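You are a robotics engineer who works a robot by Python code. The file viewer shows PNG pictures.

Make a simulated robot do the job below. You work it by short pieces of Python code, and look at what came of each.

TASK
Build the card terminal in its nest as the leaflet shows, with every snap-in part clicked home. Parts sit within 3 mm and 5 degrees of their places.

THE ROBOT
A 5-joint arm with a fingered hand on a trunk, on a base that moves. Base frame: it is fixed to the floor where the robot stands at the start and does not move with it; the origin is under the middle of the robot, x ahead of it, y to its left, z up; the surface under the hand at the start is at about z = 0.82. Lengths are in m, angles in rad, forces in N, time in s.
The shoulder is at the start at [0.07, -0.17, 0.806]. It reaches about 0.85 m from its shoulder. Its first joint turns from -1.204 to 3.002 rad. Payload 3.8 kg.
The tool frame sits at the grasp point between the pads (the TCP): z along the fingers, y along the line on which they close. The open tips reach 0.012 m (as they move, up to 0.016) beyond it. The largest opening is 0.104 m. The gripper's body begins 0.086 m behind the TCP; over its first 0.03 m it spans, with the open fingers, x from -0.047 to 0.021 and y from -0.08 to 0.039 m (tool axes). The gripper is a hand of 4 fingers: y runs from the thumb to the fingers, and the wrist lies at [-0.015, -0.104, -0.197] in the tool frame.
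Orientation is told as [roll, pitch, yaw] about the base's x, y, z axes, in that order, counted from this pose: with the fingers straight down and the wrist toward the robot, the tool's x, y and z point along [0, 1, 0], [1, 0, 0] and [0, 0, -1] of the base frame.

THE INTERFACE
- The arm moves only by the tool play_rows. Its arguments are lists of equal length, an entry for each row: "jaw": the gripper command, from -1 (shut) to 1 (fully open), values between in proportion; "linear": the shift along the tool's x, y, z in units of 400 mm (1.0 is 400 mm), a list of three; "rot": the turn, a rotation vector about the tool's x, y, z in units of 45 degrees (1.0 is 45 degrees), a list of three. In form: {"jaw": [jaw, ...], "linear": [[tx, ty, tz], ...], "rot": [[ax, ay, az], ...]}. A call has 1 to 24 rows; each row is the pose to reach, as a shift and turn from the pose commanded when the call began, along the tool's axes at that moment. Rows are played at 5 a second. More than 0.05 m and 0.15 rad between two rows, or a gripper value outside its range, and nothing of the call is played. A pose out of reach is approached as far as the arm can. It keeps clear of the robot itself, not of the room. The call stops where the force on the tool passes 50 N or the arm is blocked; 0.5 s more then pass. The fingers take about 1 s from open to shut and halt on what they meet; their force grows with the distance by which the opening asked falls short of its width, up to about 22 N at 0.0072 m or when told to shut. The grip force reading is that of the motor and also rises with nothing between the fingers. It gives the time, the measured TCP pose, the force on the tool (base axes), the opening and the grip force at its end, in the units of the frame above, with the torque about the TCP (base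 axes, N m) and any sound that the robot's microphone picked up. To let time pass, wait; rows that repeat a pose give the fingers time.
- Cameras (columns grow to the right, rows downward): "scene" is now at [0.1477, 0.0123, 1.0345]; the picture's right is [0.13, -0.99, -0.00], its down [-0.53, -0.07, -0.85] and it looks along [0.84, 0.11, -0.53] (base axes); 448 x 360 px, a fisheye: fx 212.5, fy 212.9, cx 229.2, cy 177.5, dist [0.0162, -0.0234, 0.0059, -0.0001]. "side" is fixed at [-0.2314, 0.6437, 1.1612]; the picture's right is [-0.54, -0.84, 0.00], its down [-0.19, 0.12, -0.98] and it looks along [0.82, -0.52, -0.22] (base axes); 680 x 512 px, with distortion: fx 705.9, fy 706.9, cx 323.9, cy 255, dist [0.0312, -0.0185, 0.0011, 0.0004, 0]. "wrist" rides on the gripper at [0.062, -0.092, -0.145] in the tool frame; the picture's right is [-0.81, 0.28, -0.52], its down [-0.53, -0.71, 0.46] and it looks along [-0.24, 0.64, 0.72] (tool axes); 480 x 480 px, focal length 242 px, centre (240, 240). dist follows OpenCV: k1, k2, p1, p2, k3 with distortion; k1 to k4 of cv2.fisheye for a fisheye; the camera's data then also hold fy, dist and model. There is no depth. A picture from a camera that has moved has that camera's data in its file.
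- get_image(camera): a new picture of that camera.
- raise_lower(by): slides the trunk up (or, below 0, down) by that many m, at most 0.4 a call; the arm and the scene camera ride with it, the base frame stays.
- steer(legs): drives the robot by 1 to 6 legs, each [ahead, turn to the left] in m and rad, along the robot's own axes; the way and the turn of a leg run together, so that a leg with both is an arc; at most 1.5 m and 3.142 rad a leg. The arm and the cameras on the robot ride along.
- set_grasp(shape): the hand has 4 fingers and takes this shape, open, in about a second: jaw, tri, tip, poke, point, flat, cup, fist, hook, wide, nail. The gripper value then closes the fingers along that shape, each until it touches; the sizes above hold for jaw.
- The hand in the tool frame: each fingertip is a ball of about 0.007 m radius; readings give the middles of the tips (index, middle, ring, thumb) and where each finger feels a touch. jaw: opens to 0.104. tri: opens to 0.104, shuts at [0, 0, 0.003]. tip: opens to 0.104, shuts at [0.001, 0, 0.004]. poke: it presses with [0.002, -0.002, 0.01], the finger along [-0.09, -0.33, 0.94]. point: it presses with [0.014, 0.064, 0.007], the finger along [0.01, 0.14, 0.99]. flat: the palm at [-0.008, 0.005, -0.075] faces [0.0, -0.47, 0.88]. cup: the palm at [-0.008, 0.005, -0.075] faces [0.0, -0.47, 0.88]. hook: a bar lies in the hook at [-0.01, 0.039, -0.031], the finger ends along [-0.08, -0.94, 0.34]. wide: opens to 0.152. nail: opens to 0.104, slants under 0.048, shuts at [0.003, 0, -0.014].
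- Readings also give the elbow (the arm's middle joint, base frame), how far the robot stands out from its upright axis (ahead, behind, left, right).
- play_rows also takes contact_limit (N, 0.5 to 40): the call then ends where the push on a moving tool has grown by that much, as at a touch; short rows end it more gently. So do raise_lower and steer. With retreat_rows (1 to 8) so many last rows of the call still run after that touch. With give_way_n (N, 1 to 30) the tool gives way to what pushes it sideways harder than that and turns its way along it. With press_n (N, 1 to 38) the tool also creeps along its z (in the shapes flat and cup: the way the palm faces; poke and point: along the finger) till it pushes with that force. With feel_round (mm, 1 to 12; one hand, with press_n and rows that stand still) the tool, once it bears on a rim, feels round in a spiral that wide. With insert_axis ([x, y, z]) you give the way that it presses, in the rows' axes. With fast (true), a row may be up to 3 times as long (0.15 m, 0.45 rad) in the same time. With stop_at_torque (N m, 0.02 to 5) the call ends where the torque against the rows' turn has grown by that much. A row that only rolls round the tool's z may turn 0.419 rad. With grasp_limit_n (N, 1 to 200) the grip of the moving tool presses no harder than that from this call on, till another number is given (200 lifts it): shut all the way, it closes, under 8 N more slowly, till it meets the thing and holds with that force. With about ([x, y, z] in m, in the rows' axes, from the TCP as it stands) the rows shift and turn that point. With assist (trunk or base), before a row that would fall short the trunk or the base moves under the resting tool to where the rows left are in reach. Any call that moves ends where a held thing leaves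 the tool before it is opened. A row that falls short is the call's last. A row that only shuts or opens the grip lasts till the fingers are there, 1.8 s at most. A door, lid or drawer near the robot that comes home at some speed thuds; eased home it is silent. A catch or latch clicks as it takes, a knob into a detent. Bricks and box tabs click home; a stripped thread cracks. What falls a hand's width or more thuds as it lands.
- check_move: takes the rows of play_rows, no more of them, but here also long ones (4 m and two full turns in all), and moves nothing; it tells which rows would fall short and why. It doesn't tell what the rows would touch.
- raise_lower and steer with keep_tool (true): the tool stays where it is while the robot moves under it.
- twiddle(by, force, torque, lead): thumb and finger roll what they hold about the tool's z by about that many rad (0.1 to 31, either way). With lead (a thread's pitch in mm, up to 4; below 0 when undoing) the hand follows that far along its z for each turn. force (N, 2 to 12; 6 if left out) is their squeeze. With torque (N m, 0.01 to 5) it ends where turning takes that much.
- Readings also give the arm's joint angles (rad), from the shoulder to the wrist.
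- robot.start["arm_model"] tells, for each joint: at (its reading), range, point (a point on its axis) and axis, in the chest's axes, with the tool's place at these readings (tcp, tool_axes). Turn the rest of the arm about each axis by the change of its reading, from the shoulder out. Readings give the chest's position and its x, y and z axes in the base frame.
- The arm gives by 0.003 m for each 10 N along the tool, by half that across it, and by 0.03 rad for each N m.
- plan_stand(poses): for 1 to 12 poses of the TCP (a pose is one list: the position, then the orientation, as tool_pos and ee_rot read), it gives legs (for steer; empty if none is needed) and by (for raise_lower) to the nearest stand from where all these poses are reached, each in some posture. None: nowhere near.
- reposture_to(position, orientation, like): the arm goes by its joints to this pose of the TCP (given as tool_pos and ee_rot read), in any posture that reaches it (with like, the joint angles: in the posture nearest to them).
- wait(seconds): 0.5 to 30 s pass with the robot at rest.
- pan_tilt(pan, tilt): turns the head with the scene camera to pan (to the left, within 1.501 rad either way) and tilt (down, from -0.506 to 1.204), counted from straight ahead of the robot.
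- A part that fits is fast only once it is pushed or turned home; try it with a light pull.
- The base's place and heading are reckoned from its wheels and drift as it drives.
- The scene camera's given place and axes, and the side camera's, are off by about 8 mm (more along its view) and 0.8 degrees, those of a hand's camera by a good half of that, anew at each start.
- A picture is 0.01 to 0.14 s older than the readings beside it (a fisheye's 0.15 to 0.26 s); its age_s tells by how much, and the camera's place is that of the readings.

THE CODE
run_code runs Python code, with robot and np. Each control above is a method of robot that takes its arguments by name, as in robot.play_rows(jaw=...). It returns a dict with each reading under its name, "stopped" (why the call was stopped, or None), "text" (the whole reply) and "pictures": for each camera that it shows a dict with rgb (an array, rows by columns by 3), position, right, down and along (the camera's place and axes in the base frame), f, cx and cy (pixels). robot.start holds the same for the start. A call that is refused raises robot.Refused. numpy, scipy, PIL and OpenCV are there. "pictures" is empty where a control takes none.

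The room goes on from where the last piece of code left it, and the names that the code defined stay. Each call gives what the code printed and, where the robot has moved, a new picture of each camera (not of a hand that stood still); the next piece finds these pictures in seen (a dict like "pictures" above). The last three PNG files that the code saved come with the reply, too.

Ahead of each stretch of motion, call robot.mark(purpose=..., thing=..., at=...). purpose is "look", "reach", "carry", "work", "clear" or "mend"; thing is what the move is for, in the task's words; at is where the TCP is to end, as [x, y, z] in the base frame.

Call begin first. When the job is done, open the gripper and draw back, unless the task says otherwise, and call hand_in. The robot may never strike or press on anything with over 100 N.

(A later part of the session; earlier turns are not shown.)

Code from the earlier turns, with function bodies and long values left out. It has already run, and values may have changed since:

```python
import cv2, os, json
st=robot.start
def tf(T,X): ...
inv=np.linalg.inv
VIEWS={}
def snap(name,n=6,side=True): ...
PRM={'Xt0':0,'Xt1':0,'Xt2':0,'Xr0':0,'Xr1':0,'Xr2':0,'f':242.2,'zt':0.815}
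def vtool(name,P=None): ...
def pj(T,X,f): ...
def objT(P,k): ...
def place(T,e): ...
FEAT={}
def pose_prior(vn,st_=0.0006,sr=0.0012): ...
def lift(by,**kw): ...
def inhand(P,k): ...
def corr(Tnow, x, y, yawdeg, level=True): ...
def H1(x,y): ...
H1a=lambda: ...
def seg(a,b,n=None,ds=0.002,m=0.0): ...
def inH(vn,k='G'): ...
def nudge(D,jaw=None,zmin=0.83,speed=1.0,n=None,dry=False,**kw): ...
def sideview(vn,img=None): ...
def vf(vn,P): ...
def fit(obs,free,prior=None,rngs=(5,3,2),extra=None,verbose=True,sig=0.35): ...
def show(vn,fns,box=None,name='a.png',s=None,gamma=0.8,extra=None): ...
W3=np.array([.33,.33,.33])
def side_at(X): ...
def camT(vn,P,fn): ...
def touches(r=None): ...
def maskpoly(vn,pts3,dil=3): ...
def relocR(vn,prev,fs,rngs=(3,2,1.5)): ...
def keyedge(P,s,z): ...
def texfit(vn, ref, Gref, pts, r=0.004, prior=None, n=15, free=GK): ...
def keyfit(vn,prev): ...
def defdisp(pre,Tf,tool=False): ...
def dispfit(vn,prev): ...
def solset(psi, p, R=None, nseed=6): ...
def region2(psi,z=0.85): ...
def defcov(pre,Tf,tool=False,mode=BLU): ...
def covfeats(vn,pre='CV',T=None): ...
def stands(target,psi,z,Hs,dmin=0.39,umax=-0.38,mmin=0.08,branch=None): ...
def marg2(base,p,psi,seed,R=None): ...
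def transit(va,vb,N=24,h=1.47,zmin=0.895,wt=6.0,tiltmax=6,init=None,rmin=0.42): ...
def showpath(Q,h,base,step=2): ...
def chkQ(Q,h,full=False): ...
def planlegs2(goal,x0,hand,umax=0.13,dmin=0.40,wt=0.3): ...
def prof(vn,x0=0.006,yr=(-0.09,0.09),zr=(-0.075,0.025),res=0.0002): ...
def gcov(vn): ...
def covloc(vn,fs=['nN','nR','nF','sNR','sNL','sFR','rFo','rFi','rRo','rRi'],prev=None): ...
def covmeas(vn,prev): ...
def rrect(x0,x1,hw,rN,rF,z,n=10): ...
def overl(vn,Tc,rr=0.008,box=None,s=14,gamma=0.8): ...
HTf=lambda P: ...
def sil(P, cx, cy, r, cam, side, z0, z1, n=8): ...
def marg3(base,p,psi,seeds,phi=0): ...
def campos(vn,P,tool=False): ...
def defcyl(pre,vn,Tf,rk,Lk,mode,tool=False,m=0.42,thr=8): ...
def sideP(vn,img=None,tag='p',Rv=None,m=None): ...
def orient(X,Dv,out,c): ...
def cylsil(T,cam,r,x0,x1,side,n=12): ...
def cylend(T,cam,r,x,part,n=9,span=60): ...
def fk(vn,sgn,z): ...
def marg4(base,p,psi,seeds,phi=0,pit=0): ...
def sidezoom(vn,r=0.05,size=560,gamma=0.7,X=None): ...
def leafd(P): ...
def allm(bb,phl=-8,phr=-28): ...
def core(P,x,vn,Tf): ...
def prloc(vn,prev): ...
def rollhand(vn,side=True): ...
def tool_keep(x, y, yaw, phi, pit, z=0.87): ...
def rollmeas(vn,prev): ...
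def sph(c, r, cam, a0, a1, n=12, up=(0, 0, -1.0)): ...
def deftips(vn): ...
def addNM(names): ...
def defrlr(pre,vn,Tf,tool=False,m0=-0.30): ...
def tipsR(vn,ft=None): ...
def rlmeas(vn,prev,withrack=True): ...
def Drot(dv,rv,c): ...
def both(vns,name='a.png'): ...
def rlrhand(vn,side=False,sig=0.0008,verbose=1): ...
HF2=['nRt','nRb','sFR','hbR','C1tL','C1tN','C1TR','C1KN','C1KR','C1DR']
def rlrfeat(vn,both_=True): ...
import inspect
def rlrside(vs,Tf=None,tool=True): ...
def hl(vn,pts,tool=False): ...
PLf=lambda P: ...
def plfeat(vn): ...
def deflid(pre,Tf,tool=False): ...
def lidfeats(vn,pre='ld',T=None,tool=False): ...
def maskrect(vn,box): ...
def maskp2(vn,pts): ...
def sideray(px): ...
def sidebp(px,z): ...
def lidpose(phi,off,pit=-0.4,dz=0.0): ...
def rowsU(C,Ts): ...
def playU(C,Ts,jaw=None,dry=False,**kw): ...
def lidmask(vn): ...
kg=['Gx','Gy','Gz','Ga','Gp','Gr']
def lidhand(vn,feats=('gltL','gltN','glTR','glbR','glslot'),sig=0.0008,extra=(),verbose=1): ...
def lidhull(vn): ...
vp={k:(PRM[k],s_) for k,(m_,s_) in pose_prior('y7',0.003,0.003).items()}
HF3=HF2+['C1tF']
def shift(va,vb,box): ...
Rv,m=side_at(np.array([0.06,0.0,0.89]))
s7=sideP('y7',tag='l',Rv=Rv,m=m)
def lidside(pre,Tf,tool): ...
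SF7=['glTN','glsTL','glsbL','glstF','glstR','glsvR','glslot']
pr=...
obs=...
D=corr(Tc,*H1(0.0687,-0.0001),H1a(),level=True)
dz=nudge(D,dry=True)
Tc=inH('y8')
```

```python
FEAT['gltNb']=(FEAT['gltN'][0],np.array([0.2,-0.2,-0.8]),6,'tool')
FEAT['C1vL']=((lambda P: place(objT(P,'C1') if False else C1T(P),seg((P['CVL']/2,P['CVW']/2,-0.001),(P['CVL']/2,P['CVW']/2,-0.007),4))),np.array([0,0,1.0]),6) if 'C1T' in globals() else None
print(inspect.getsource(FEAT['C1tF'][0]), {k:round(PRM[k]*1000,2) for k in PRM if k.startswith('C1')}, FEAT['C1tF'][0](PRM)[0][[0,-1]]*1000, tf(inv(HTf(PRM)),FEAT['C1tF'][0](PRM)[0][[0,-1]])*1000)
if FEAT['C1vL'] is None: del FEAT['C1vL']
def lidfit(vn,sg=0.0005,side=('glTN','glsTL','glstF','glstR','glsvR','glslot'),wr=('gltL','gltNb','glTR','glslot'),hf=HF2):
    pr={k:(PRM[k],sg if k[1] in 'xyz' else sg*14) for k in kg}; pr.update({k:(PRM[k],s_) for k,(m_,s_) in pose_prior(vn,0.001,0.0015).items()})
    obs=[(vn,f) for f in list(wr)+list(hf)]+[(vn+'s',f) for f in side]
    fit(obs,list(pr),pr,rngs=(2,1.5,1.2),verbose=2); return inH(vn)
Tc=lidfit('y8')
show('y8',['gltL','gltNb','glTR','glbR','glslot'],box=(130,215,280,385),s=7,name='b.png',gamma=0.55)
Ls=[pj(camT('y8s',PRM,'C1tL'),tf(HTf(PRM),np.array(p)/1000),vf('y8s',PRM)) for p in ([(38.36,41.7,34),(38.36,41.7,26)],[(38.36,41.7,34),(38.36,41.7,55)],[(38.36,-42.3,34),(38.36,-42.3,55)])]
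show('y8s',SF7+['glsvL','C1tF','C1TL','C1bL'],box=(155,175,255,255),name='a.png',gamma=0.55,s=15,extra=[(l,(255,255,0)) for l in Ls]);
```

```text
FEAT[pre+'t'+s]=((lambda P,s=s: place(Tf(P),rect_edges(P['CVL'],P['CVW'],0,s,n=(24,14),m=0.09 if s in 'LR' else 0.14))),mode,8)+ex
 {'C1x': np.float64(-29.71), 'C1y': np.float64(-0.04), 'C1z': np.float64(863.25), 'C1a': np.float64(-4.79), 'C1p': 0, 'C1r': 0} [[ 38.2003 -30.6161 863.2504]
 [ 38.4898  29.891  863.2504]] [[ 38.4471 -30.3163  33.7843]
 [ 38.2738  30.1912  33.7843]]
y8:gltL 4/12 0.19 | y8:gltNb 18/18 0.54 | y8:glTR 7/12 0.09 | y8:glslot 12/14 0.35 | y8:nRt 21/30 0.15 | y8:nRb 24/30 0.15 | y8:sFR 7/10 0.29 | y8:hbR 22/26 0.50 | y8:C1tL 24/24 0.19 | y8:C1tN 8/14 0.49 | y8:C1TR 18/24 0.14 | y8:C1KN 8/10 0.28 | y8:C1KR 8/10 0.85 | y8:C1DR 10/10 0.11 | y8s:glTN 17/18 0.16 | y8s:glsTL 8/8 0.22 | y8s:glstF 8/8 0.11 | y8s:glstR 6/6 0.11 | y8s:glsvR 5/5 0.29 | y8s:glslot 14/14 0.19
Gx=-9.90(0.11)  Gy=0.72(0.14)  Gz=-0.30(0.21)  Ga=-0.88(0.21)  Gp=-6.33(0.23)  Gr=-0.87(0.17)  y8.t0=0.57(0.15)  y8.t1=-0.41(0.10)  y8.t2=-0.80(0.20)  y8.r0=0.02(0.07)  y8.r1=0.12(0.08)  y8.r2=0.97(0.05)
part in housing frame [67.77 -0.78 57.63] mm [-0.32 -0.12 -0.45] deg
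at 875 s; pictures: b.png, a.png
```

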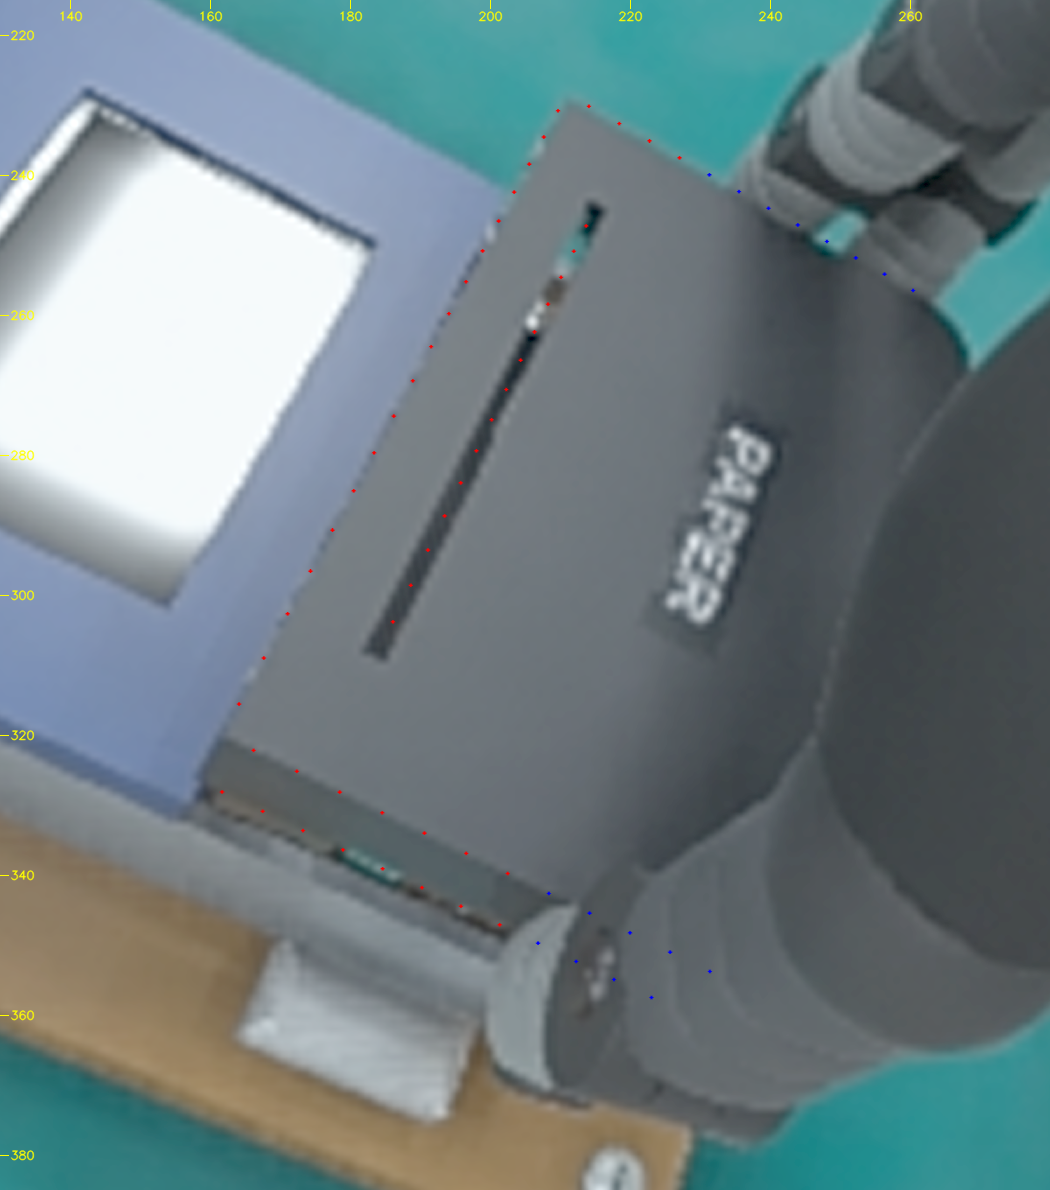

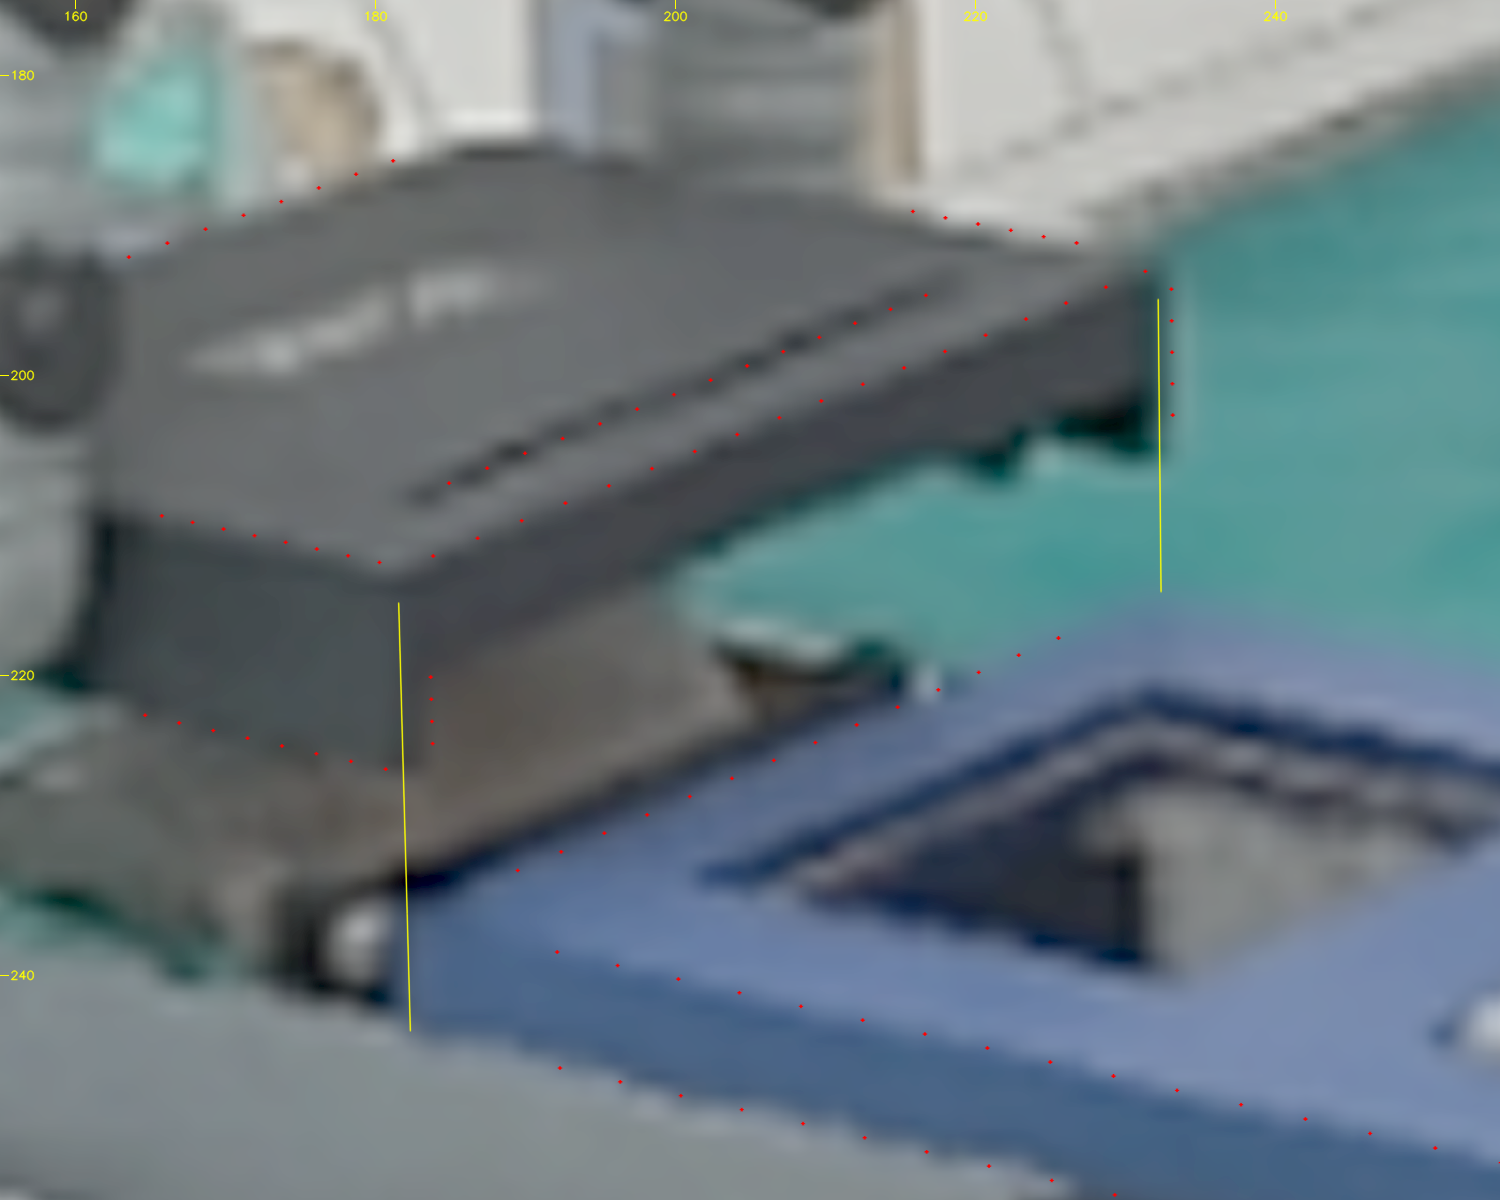

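```python
D=corr(Tc,*H1(0.0688,-0.0001),H1a()+0.08,level=True); dz=nudge(D,dry=True)
r=nudge(D)
r=lift(0.0502-(0.0576+dz),contact_limit=2); print(touches(),r['stopped'])
def lidlook(vn,prev):
    snap(vn); sideview(vn); lidmask(vn)
    for k in pose_prior(vn): PRM[k]=PRM[k.replace(vn,prev)]
    lidhull(vn); relocR(vn,prev,HF2); VIEWS[vn]['mask']=VIEWS[vn]['mask0'].copy(); lidmask(vn)
    print(shift(prev,vn,(222,272,244,308))); Tc=lidfit(vn,0.0003)
    show(vn,['gltL','gltNb','glTR','glbR','glslot'],box=(130,215,280,385),s=7,name='b.png',gamma=0.55)
    show(vn+'s',['glTN','glsTL','glsbL','glsvR','C1tF','C1bL'],box=(125,180,255,260),name='a.png',gamma=0.55,s=13); return Tc
Tc=lidlook('y9','y8')
```

```text
nudge mm [1.02 0.77 1.97] chest off -1.6
nudge mm [1.02 0.77 1.97] chest off -1.6
t 875.4 stop None | tcp [ 78.5   1.3 887.3] rpy [ 6.59 -0.57 90.11] | F [0.2, 0.0, -0.8] M [-0.01, 0.0, -0.03] | w 0.083 gf 7.9 | base [-458.3  121.8] 60.77 chest 1.3948
   >> touch: [[0.0087, 0.0432, 0.001], [-0.0095, 0.0429, 0.0042], -, [0.0013, -0.0413, 0.0039]]
   >> joints allow a turn about the tool's z of: [0.0, 0.0]
t 876.4 stop None | tcp [ 79.2  -1.  879.7] rpy [ 6.3  -0.52 90.  ] | F [0.0, 0.6, 0.1] M [-0.02, 0.01, -0.02] | w 0.0817 gf 7.6 | base [-458.3  121.7] 60.77 chest 1.3859
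   >> touch: [-, [-0.0094, 0.0428, 0.004], -, [-0.001, -0.0406, 0.0026]]
[None, [-0.0094, 0.0428, 0.004], None, [-0.001, -0.0406, 0.0026]] None
y9:nRt 19/30 0.19 | y9:nRb 23/30 0.16 | y9:sFR 10/10 0.38 | y9:hbR 22/26 0.49 | y9:C1tL 24/24 0.13 | y9:C1tN 8/14 0.39 | y9:C1TR 18/24 0.14 | y9:C1KN 7/10 0.39 | y9:C1KR 8/10 0.88 | y9:C1DR 10/10 0.24
y9.t0=-0.14(0.20)  y9.t1=-0.25(0.11)  y9.t2=-0.86(0.25)  y9.r0=0.03(0.08)  y9.r1=0.16(0.11)  y9.r2=0.72(0.06)
(0.918, array([0.78, 0.58]))
y9:gltL 5/12 0.24 | y9:gltNb 4/18 0.29 | y9:glTR 7/12 0.21 | y9:glslot 14/14 0.22 | y9:nRt 19/30 0.18 | y9:nRb 23/30 0.17 | y9:sFR 7/10 0.28 | y9:hbR 22/26 0.50 | y9:C1tL 24/24 0.18 | y9:C1tN 8/14 0.45 | y9:C1TR 18/24 0.16 | y9:C1KN 7/10 0.34 | y9:C1KR 8/10 0.86 | y9:C1DR 10/10 0.23 | y9s:glTN 18/18 0.13 | y9s:glsTL 8/8 0.10 | y9s:glstF 8/8 0.28 | y9s:glstR 6/6 0.30 | y9s:glsvR 5/5 0.60 | y9s:glslot 14/14 0.12
Gx=-9.26(0.11)  Gy=0.34(0.13)  Gz=-0.26(0.18)  Ga=-0.54(0.18)  Gp=-6.60(0.19)  Gr=-1.08(0.15)  y9.t0=0.00(0.16)  y9.t1=-0.24(0.09)  y9.t2=-0.75(0.18)  y9.r0=0.02(0.07)  y9.r1=0.17(0.07)  y9.r2=0.74(0.05)
part in housing frame [69.97 -0.44 50.29] mm [-0.6  -0.12  0.63] deg
at 876 s; pictures: scene, wrist, side, b.png, a.png
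```

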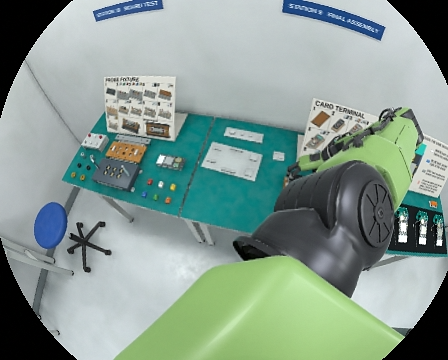

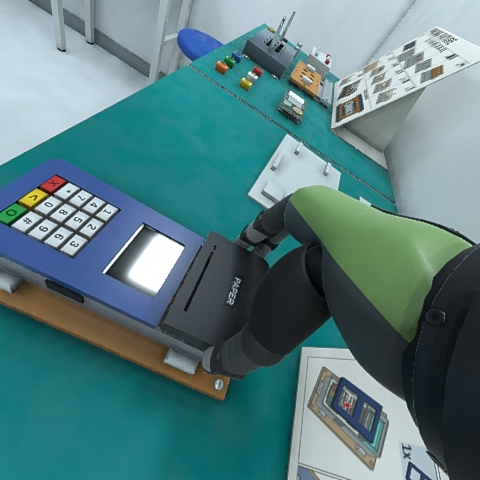

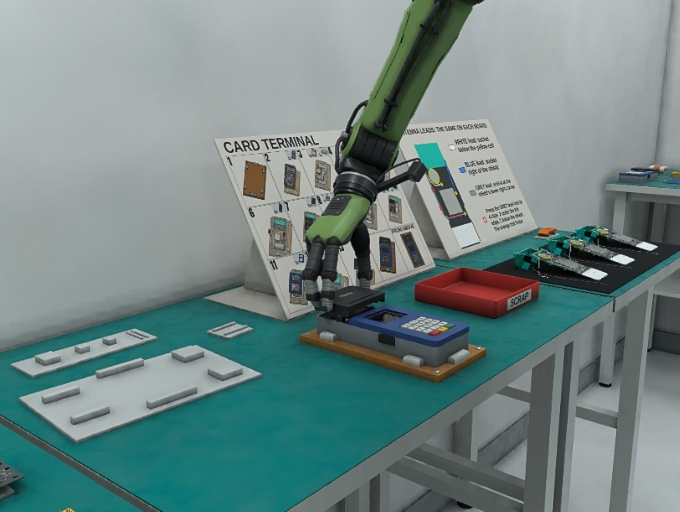

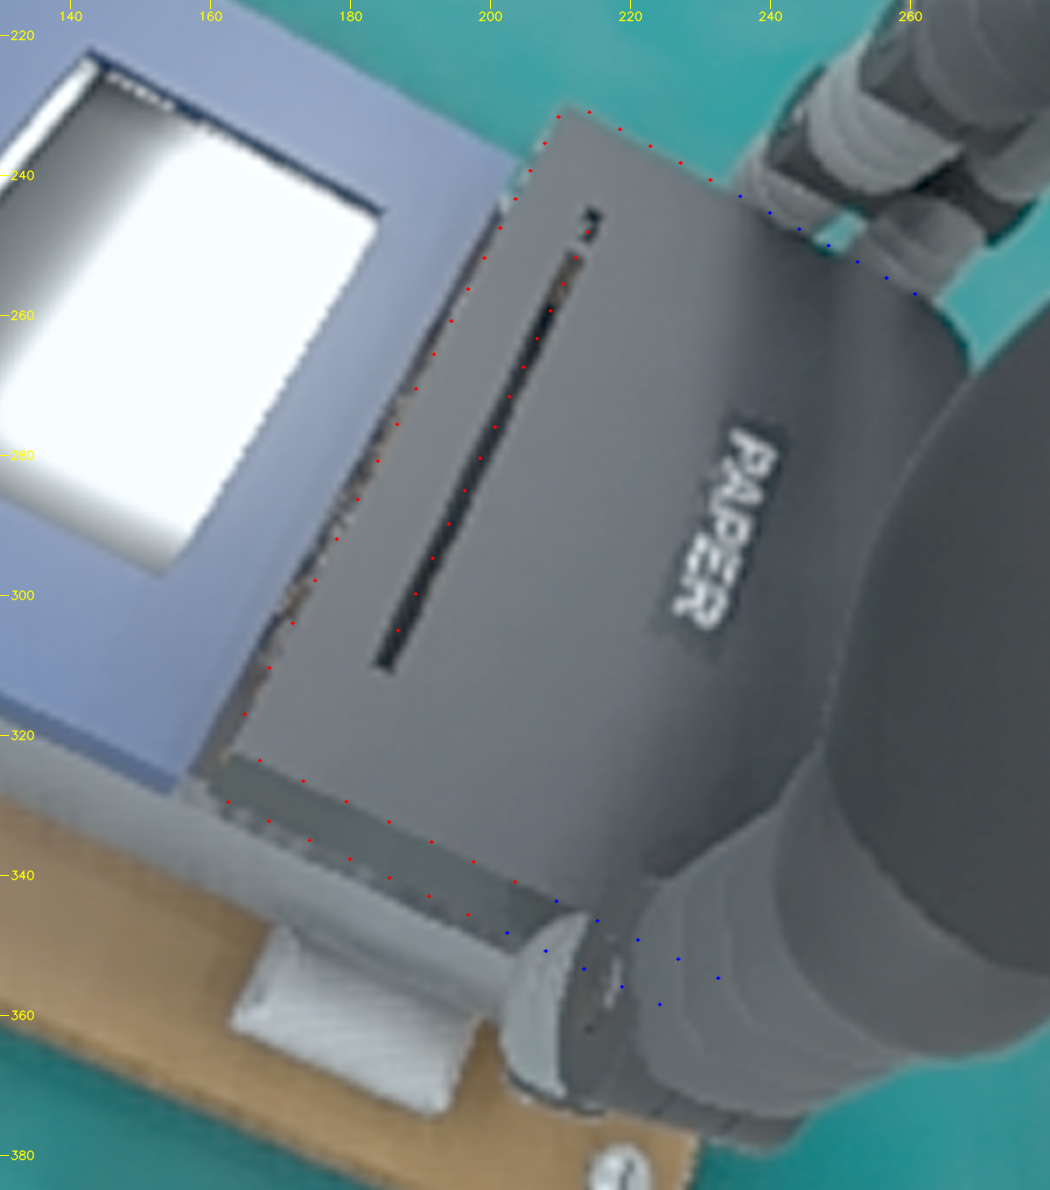

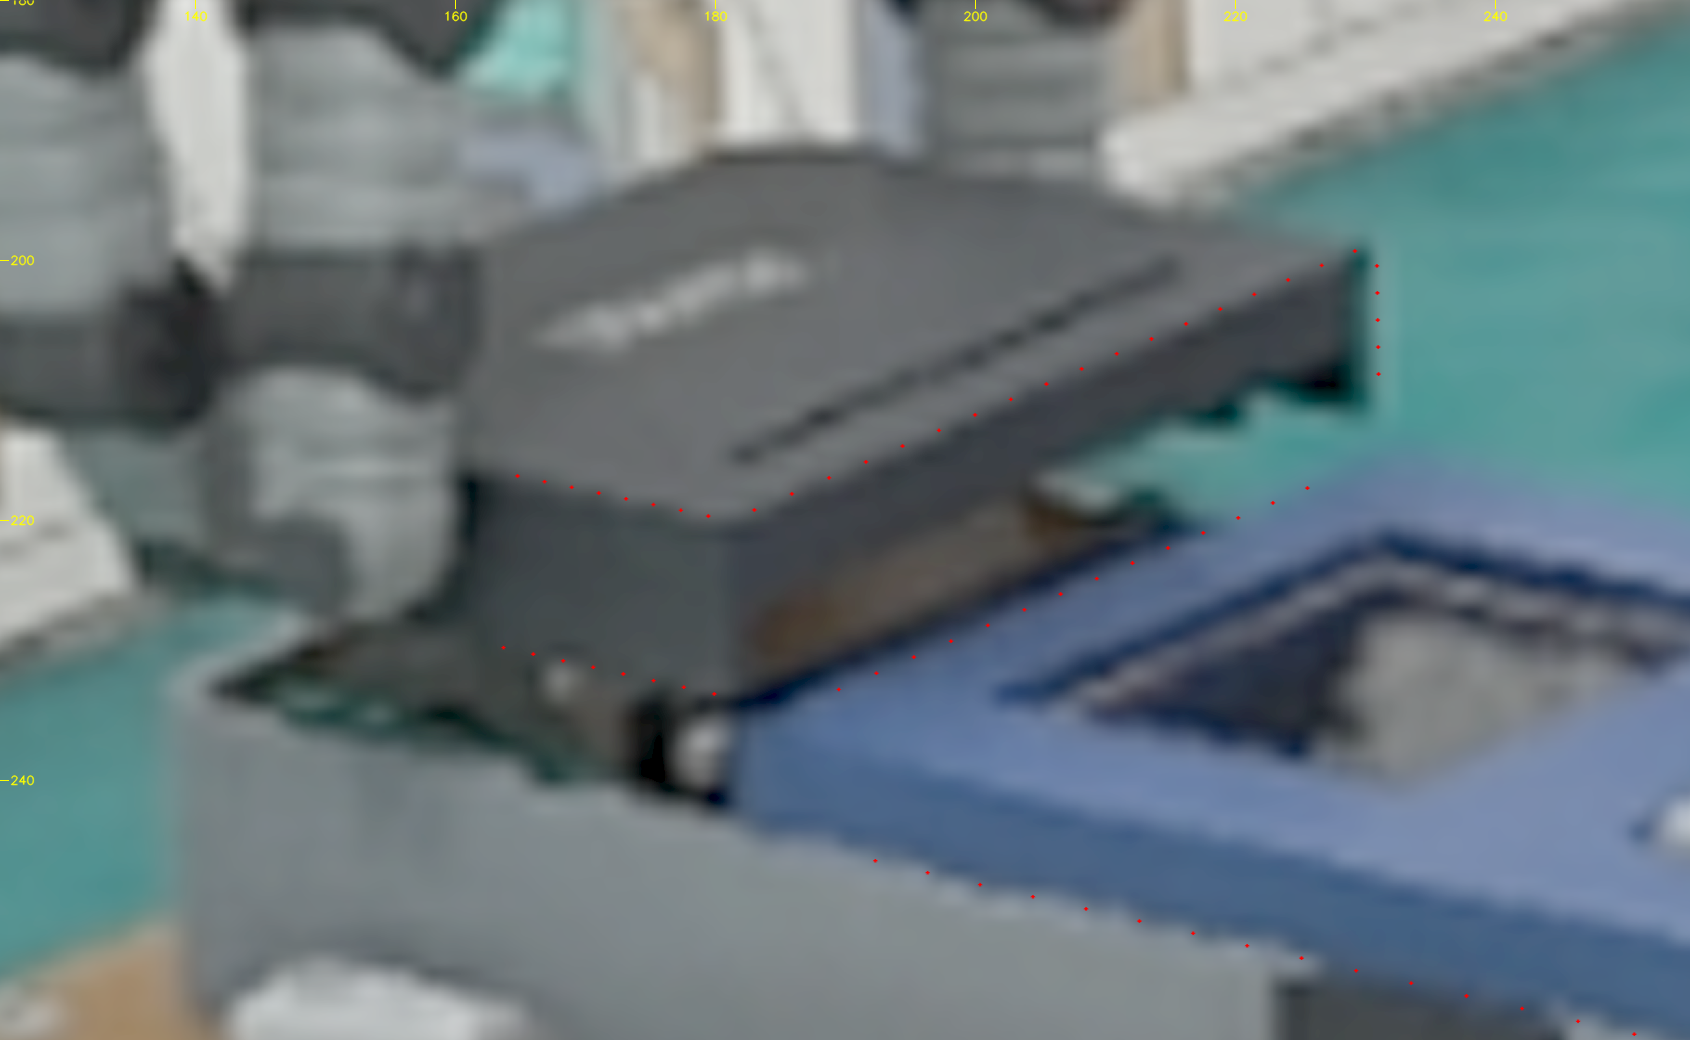

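```python
r=lift(-0.0048,contact_limit=2); print(touches(),r['stopped'])
Tc=lidlook('y10','y9')
D=corr(Tc,*H1(0.0684,-0.0001),H1a()+0.1,level=True); dz=nudge(D,dry=True)
```

```text
t 877.4 stop None | tcp [ 79.1   0.3 874.8] rpy [ 6.53 -0.52 90.  ] | F [-0.4, -0.5, -0.5] M [-0.01, -0.01, -0.01] | w 0.082 gf 8.3 | base [-458.3  121.6] 60.79 chest 1.3809
   >> touch: [-, [-0.0092, 0.043, 0.0044], -, [-0.0001, -0.0412, 0.0029]]
[None, [-0.0092, 0.043, 0.0044], None, [-0.0001, -0.0412, 0.0029]] None
y10:nRt 23/30 0.18 | y10:nRb 23/30 0.18 | y10:sFR 10/10 0.39 | y10:hbR 22/26 0.49 | y10:C1tL 24/24 0.14 | y10:C1tN 7/14 0.34 | y10:C1TR 17/24 0.13 | y10:C1KN 7/10 0.31 | y10:C1KR 7/10 0.92 | y10:C1DR 4/10 0.20
y10.t0=0.13(0.19)  y10.t1=-1.54(0.10)  y10.t2=-1.48(0.25)  y10.r0=0.06(0.08)  y10.r1=0.17(0.11)  y10.r2=0.79(0.05)
(0.999, array([ 0.  , -0.01]))
y10:gltL 5/12 0.17 | y10:gltNb 2/18 0.18 | y10:glTR 7/12 0.10 | y10:glslot 14/14 0.16 | y10:nRt 23/30 0.17 | y10:nRb 23/30 0.19 | y10:sFR 7/10 0.31 | y10:hbR 22/26 0.51 | y10:C1tL 24/24 0.20 | y10:C1tN 7/14 0.36 | y10:C1TR 17/24 0.12 | y10:C1KN 7/10 0.29 | y10:C1KR 7/10 0.91 | y10:C1DR 5/10 0.22 | y10s:glTN 18/18 0.16 | y10s:glsTL 8/8 0.10 | y10s:glstF 8/8 0.23 | y10s:glstR 6/6 0.10 | y10s:glsvR 5/5 0.30 | y10s:glslot 14/14 0.13
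Gx=-9.14(0.11)  Gy=0.28(0.13)  Gz=-0.14(0.17)  Ga=-0.39(0.18)  Gp=-6.76(0.19)  Gr=-1.08(0.15)  y10.t0=0.26(0.15)  y10.t1=-1.56(0.09)  y10.t2=-1.33(0.18)  y10.r0=0.08(0.07)  y10.r1=0.17(0.07)  y10.r2=0.81(0.04)
part in housing frame [70.28 -0.53 44.95] mm [-0.53 -0.06  0.86] deg
nudge mm [-1.85  0.34 -1.57] chest off -0.2
at 877 s; pictures: scene, wrist, side, b.png, a.png
```

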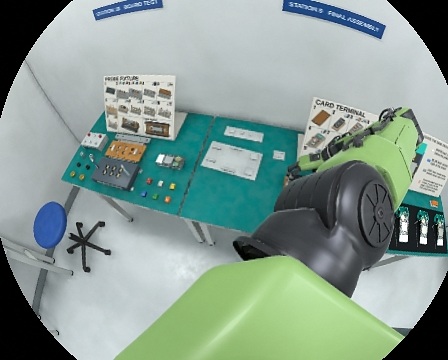

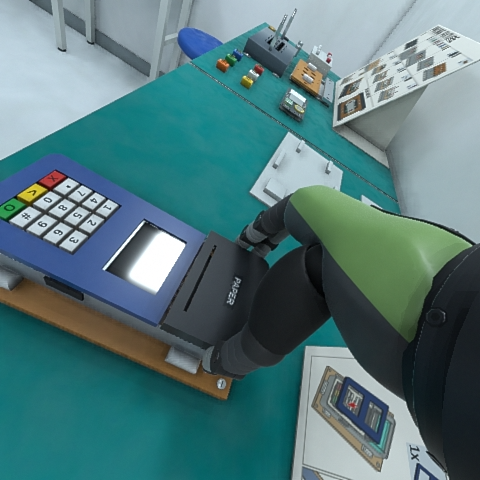

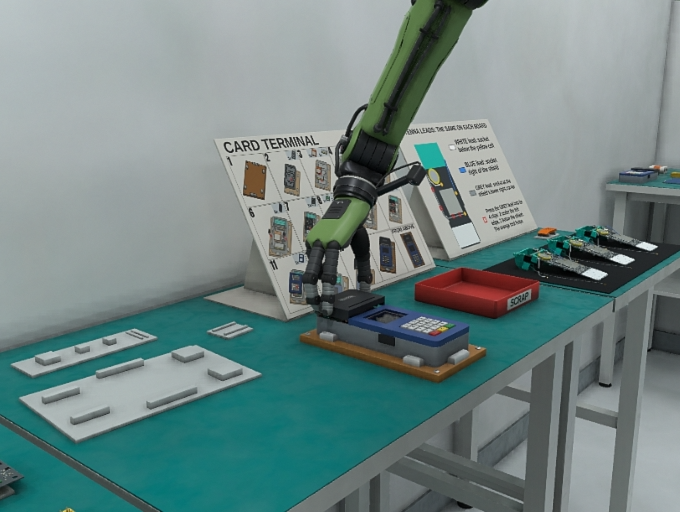

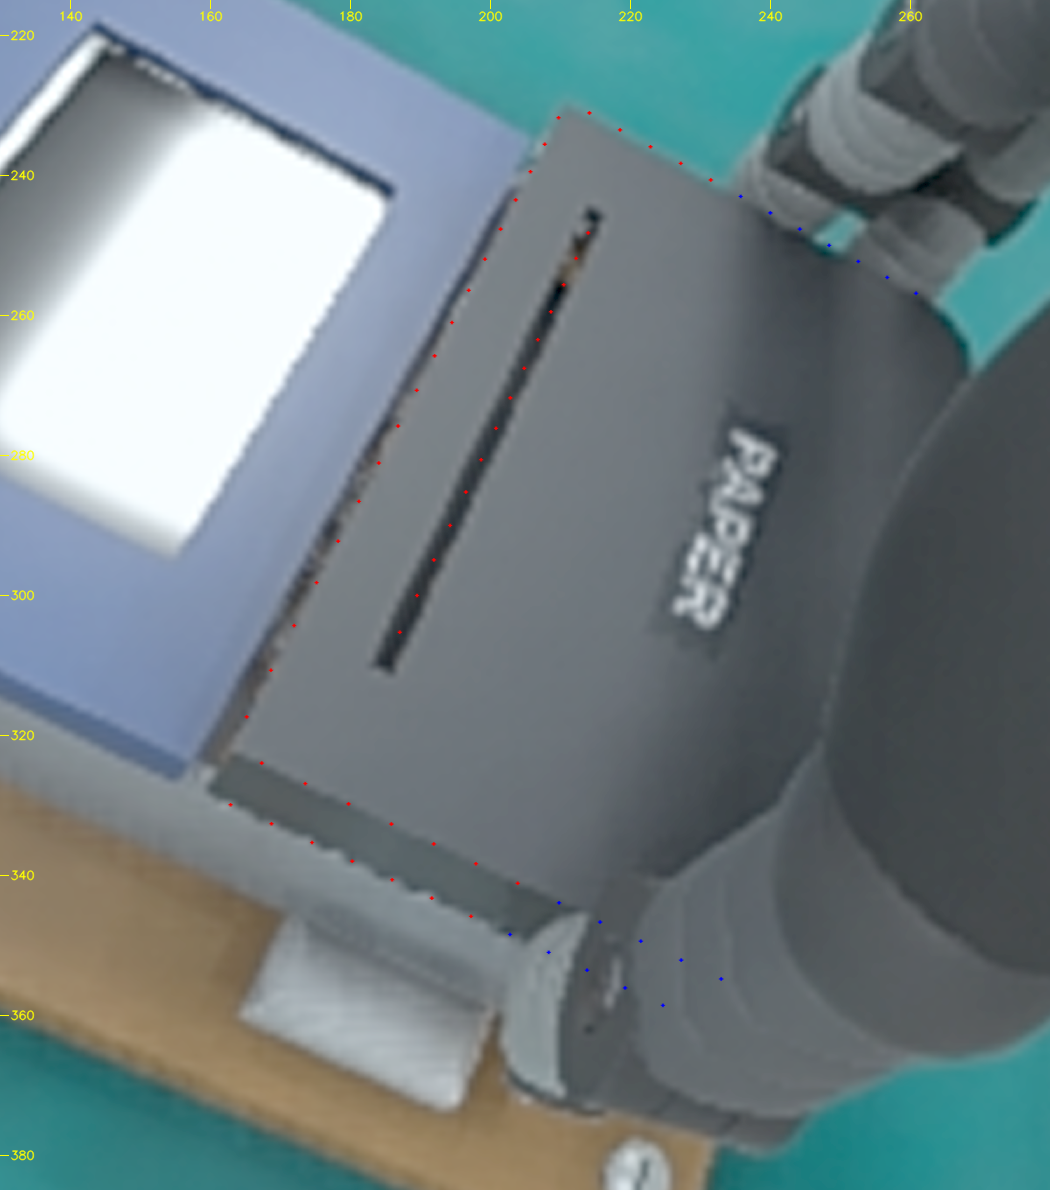

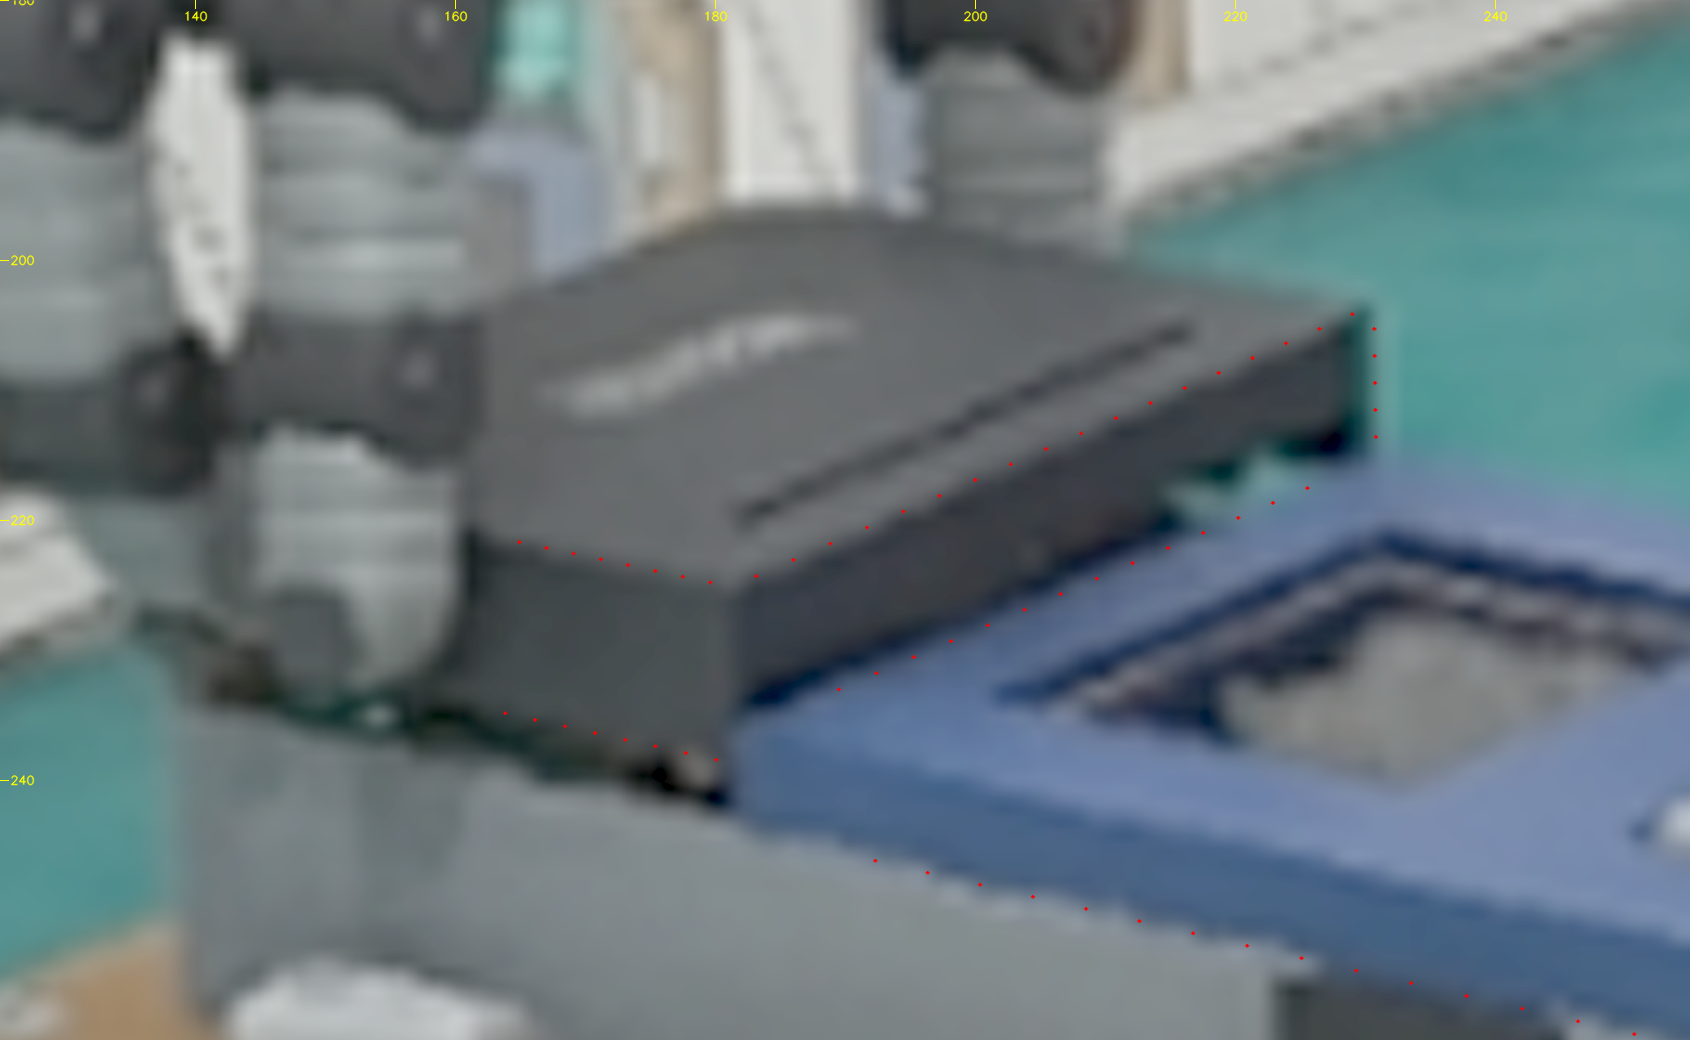

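```python
r=nudge(D,contact_limit=2.5); print(touches(),r['stopped'])
Tc=lidlook('y11','y10')
```

```text
nudge mm [-1.85  0.34 -1.57] chest off -0.2
t 878.1 stop None | tcp [ 77.8   1.3 872.6] rpy [ 6.42 -1.2  89.02] | F [1.2, 0.4, 0.6] M [0.01, 0.01, 0.01] | w 0.0828 gf 8.0 | base [-458.2  121.8] 60.78 chest 1.3809
   >> touch: [-, [-0.0093, 0.0429, 0.0041], -, [-0.0008, -0.0414, 0.0031]]
   >> joints allow a turn about the tool's z of: [0.0, 0.0]
[None, [-0.0093, 0.0429, 0.0041], None, [-0.0008, -0.0414, 0.0031]] None
y11:nRt 23/30 0.22 | y11:nRb 23/30 0.10 | y11:sFR 10/10 0.36 | y11:hbR 22/26 0.43 | y11:C1tL 24/24 0.11 | y11:C1tN 7/14 0.36 | y11:C1TR 18/24 0.09 | y11:C1KN 6/10 0.41 | y11:C1KR 7/10 0.93 | y11:C1DR 3/10 0.12
y11.t0=-0.64(0.19)  y11.t1=-2.13(0.10)  y11.t2=-1.12(0.24)  y11.r0=0.06(0.08)  y11.r1=0.20(0.11)  y11.r2=0.93(0.05)
(0.926, array([0.32, 0.3 ]))
y11:gltL 4/12 0.17 | y11:gltNb 18/18 0.35 | y11:glTR 7/12 0.11 | y11:glslot 14/14 0.21 | y11:nRt 23/30 0.19 | y11:nRb 23/30 0.10 | y11:sFR 7/10 0.28 | y11:hbR 22/26 0.44 | y11:C1tL 24/24 0.15 | y11:C1tN 7/14 0.40 | y11:C1TR 17/24 0.08 | y11:C1KN 6/10 0.35 | y11:C1KR 7/10 0.91 | y11:C1DR 3/10 0.12 | y11s:glTN 18/18 0.15 | y11s:glsTL 8/8 0.06 | y11s:glstF 8/8 0.15 | y11s:glstR 6/6 0.12 | y11s:glsvR 5/5 0.59 | y11s:glslot 14/14 0.16
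Gx=-9.14(0.09)  Gy=0.32(0.13)  Gz=-0.05(0.17)  Ga=-0.38(0.16)  Gp=-6.60(0.18)  Gr=-1.03(0.15)  y11.t0=-0.48(0.15)  y11.t1=-2.11(0.08)  y11.t2=-1.11(0.18)  y11.r0=0.06(0.07)  y11.r1=0.25(0.07)  y11.r2=0.95(0.04)
part in housing frame [68.29  0.02 43.05] mm [0.19 0.07 0.03] deg
at 878 s; pictures: scene, wrist, side, b.png, a.png
```

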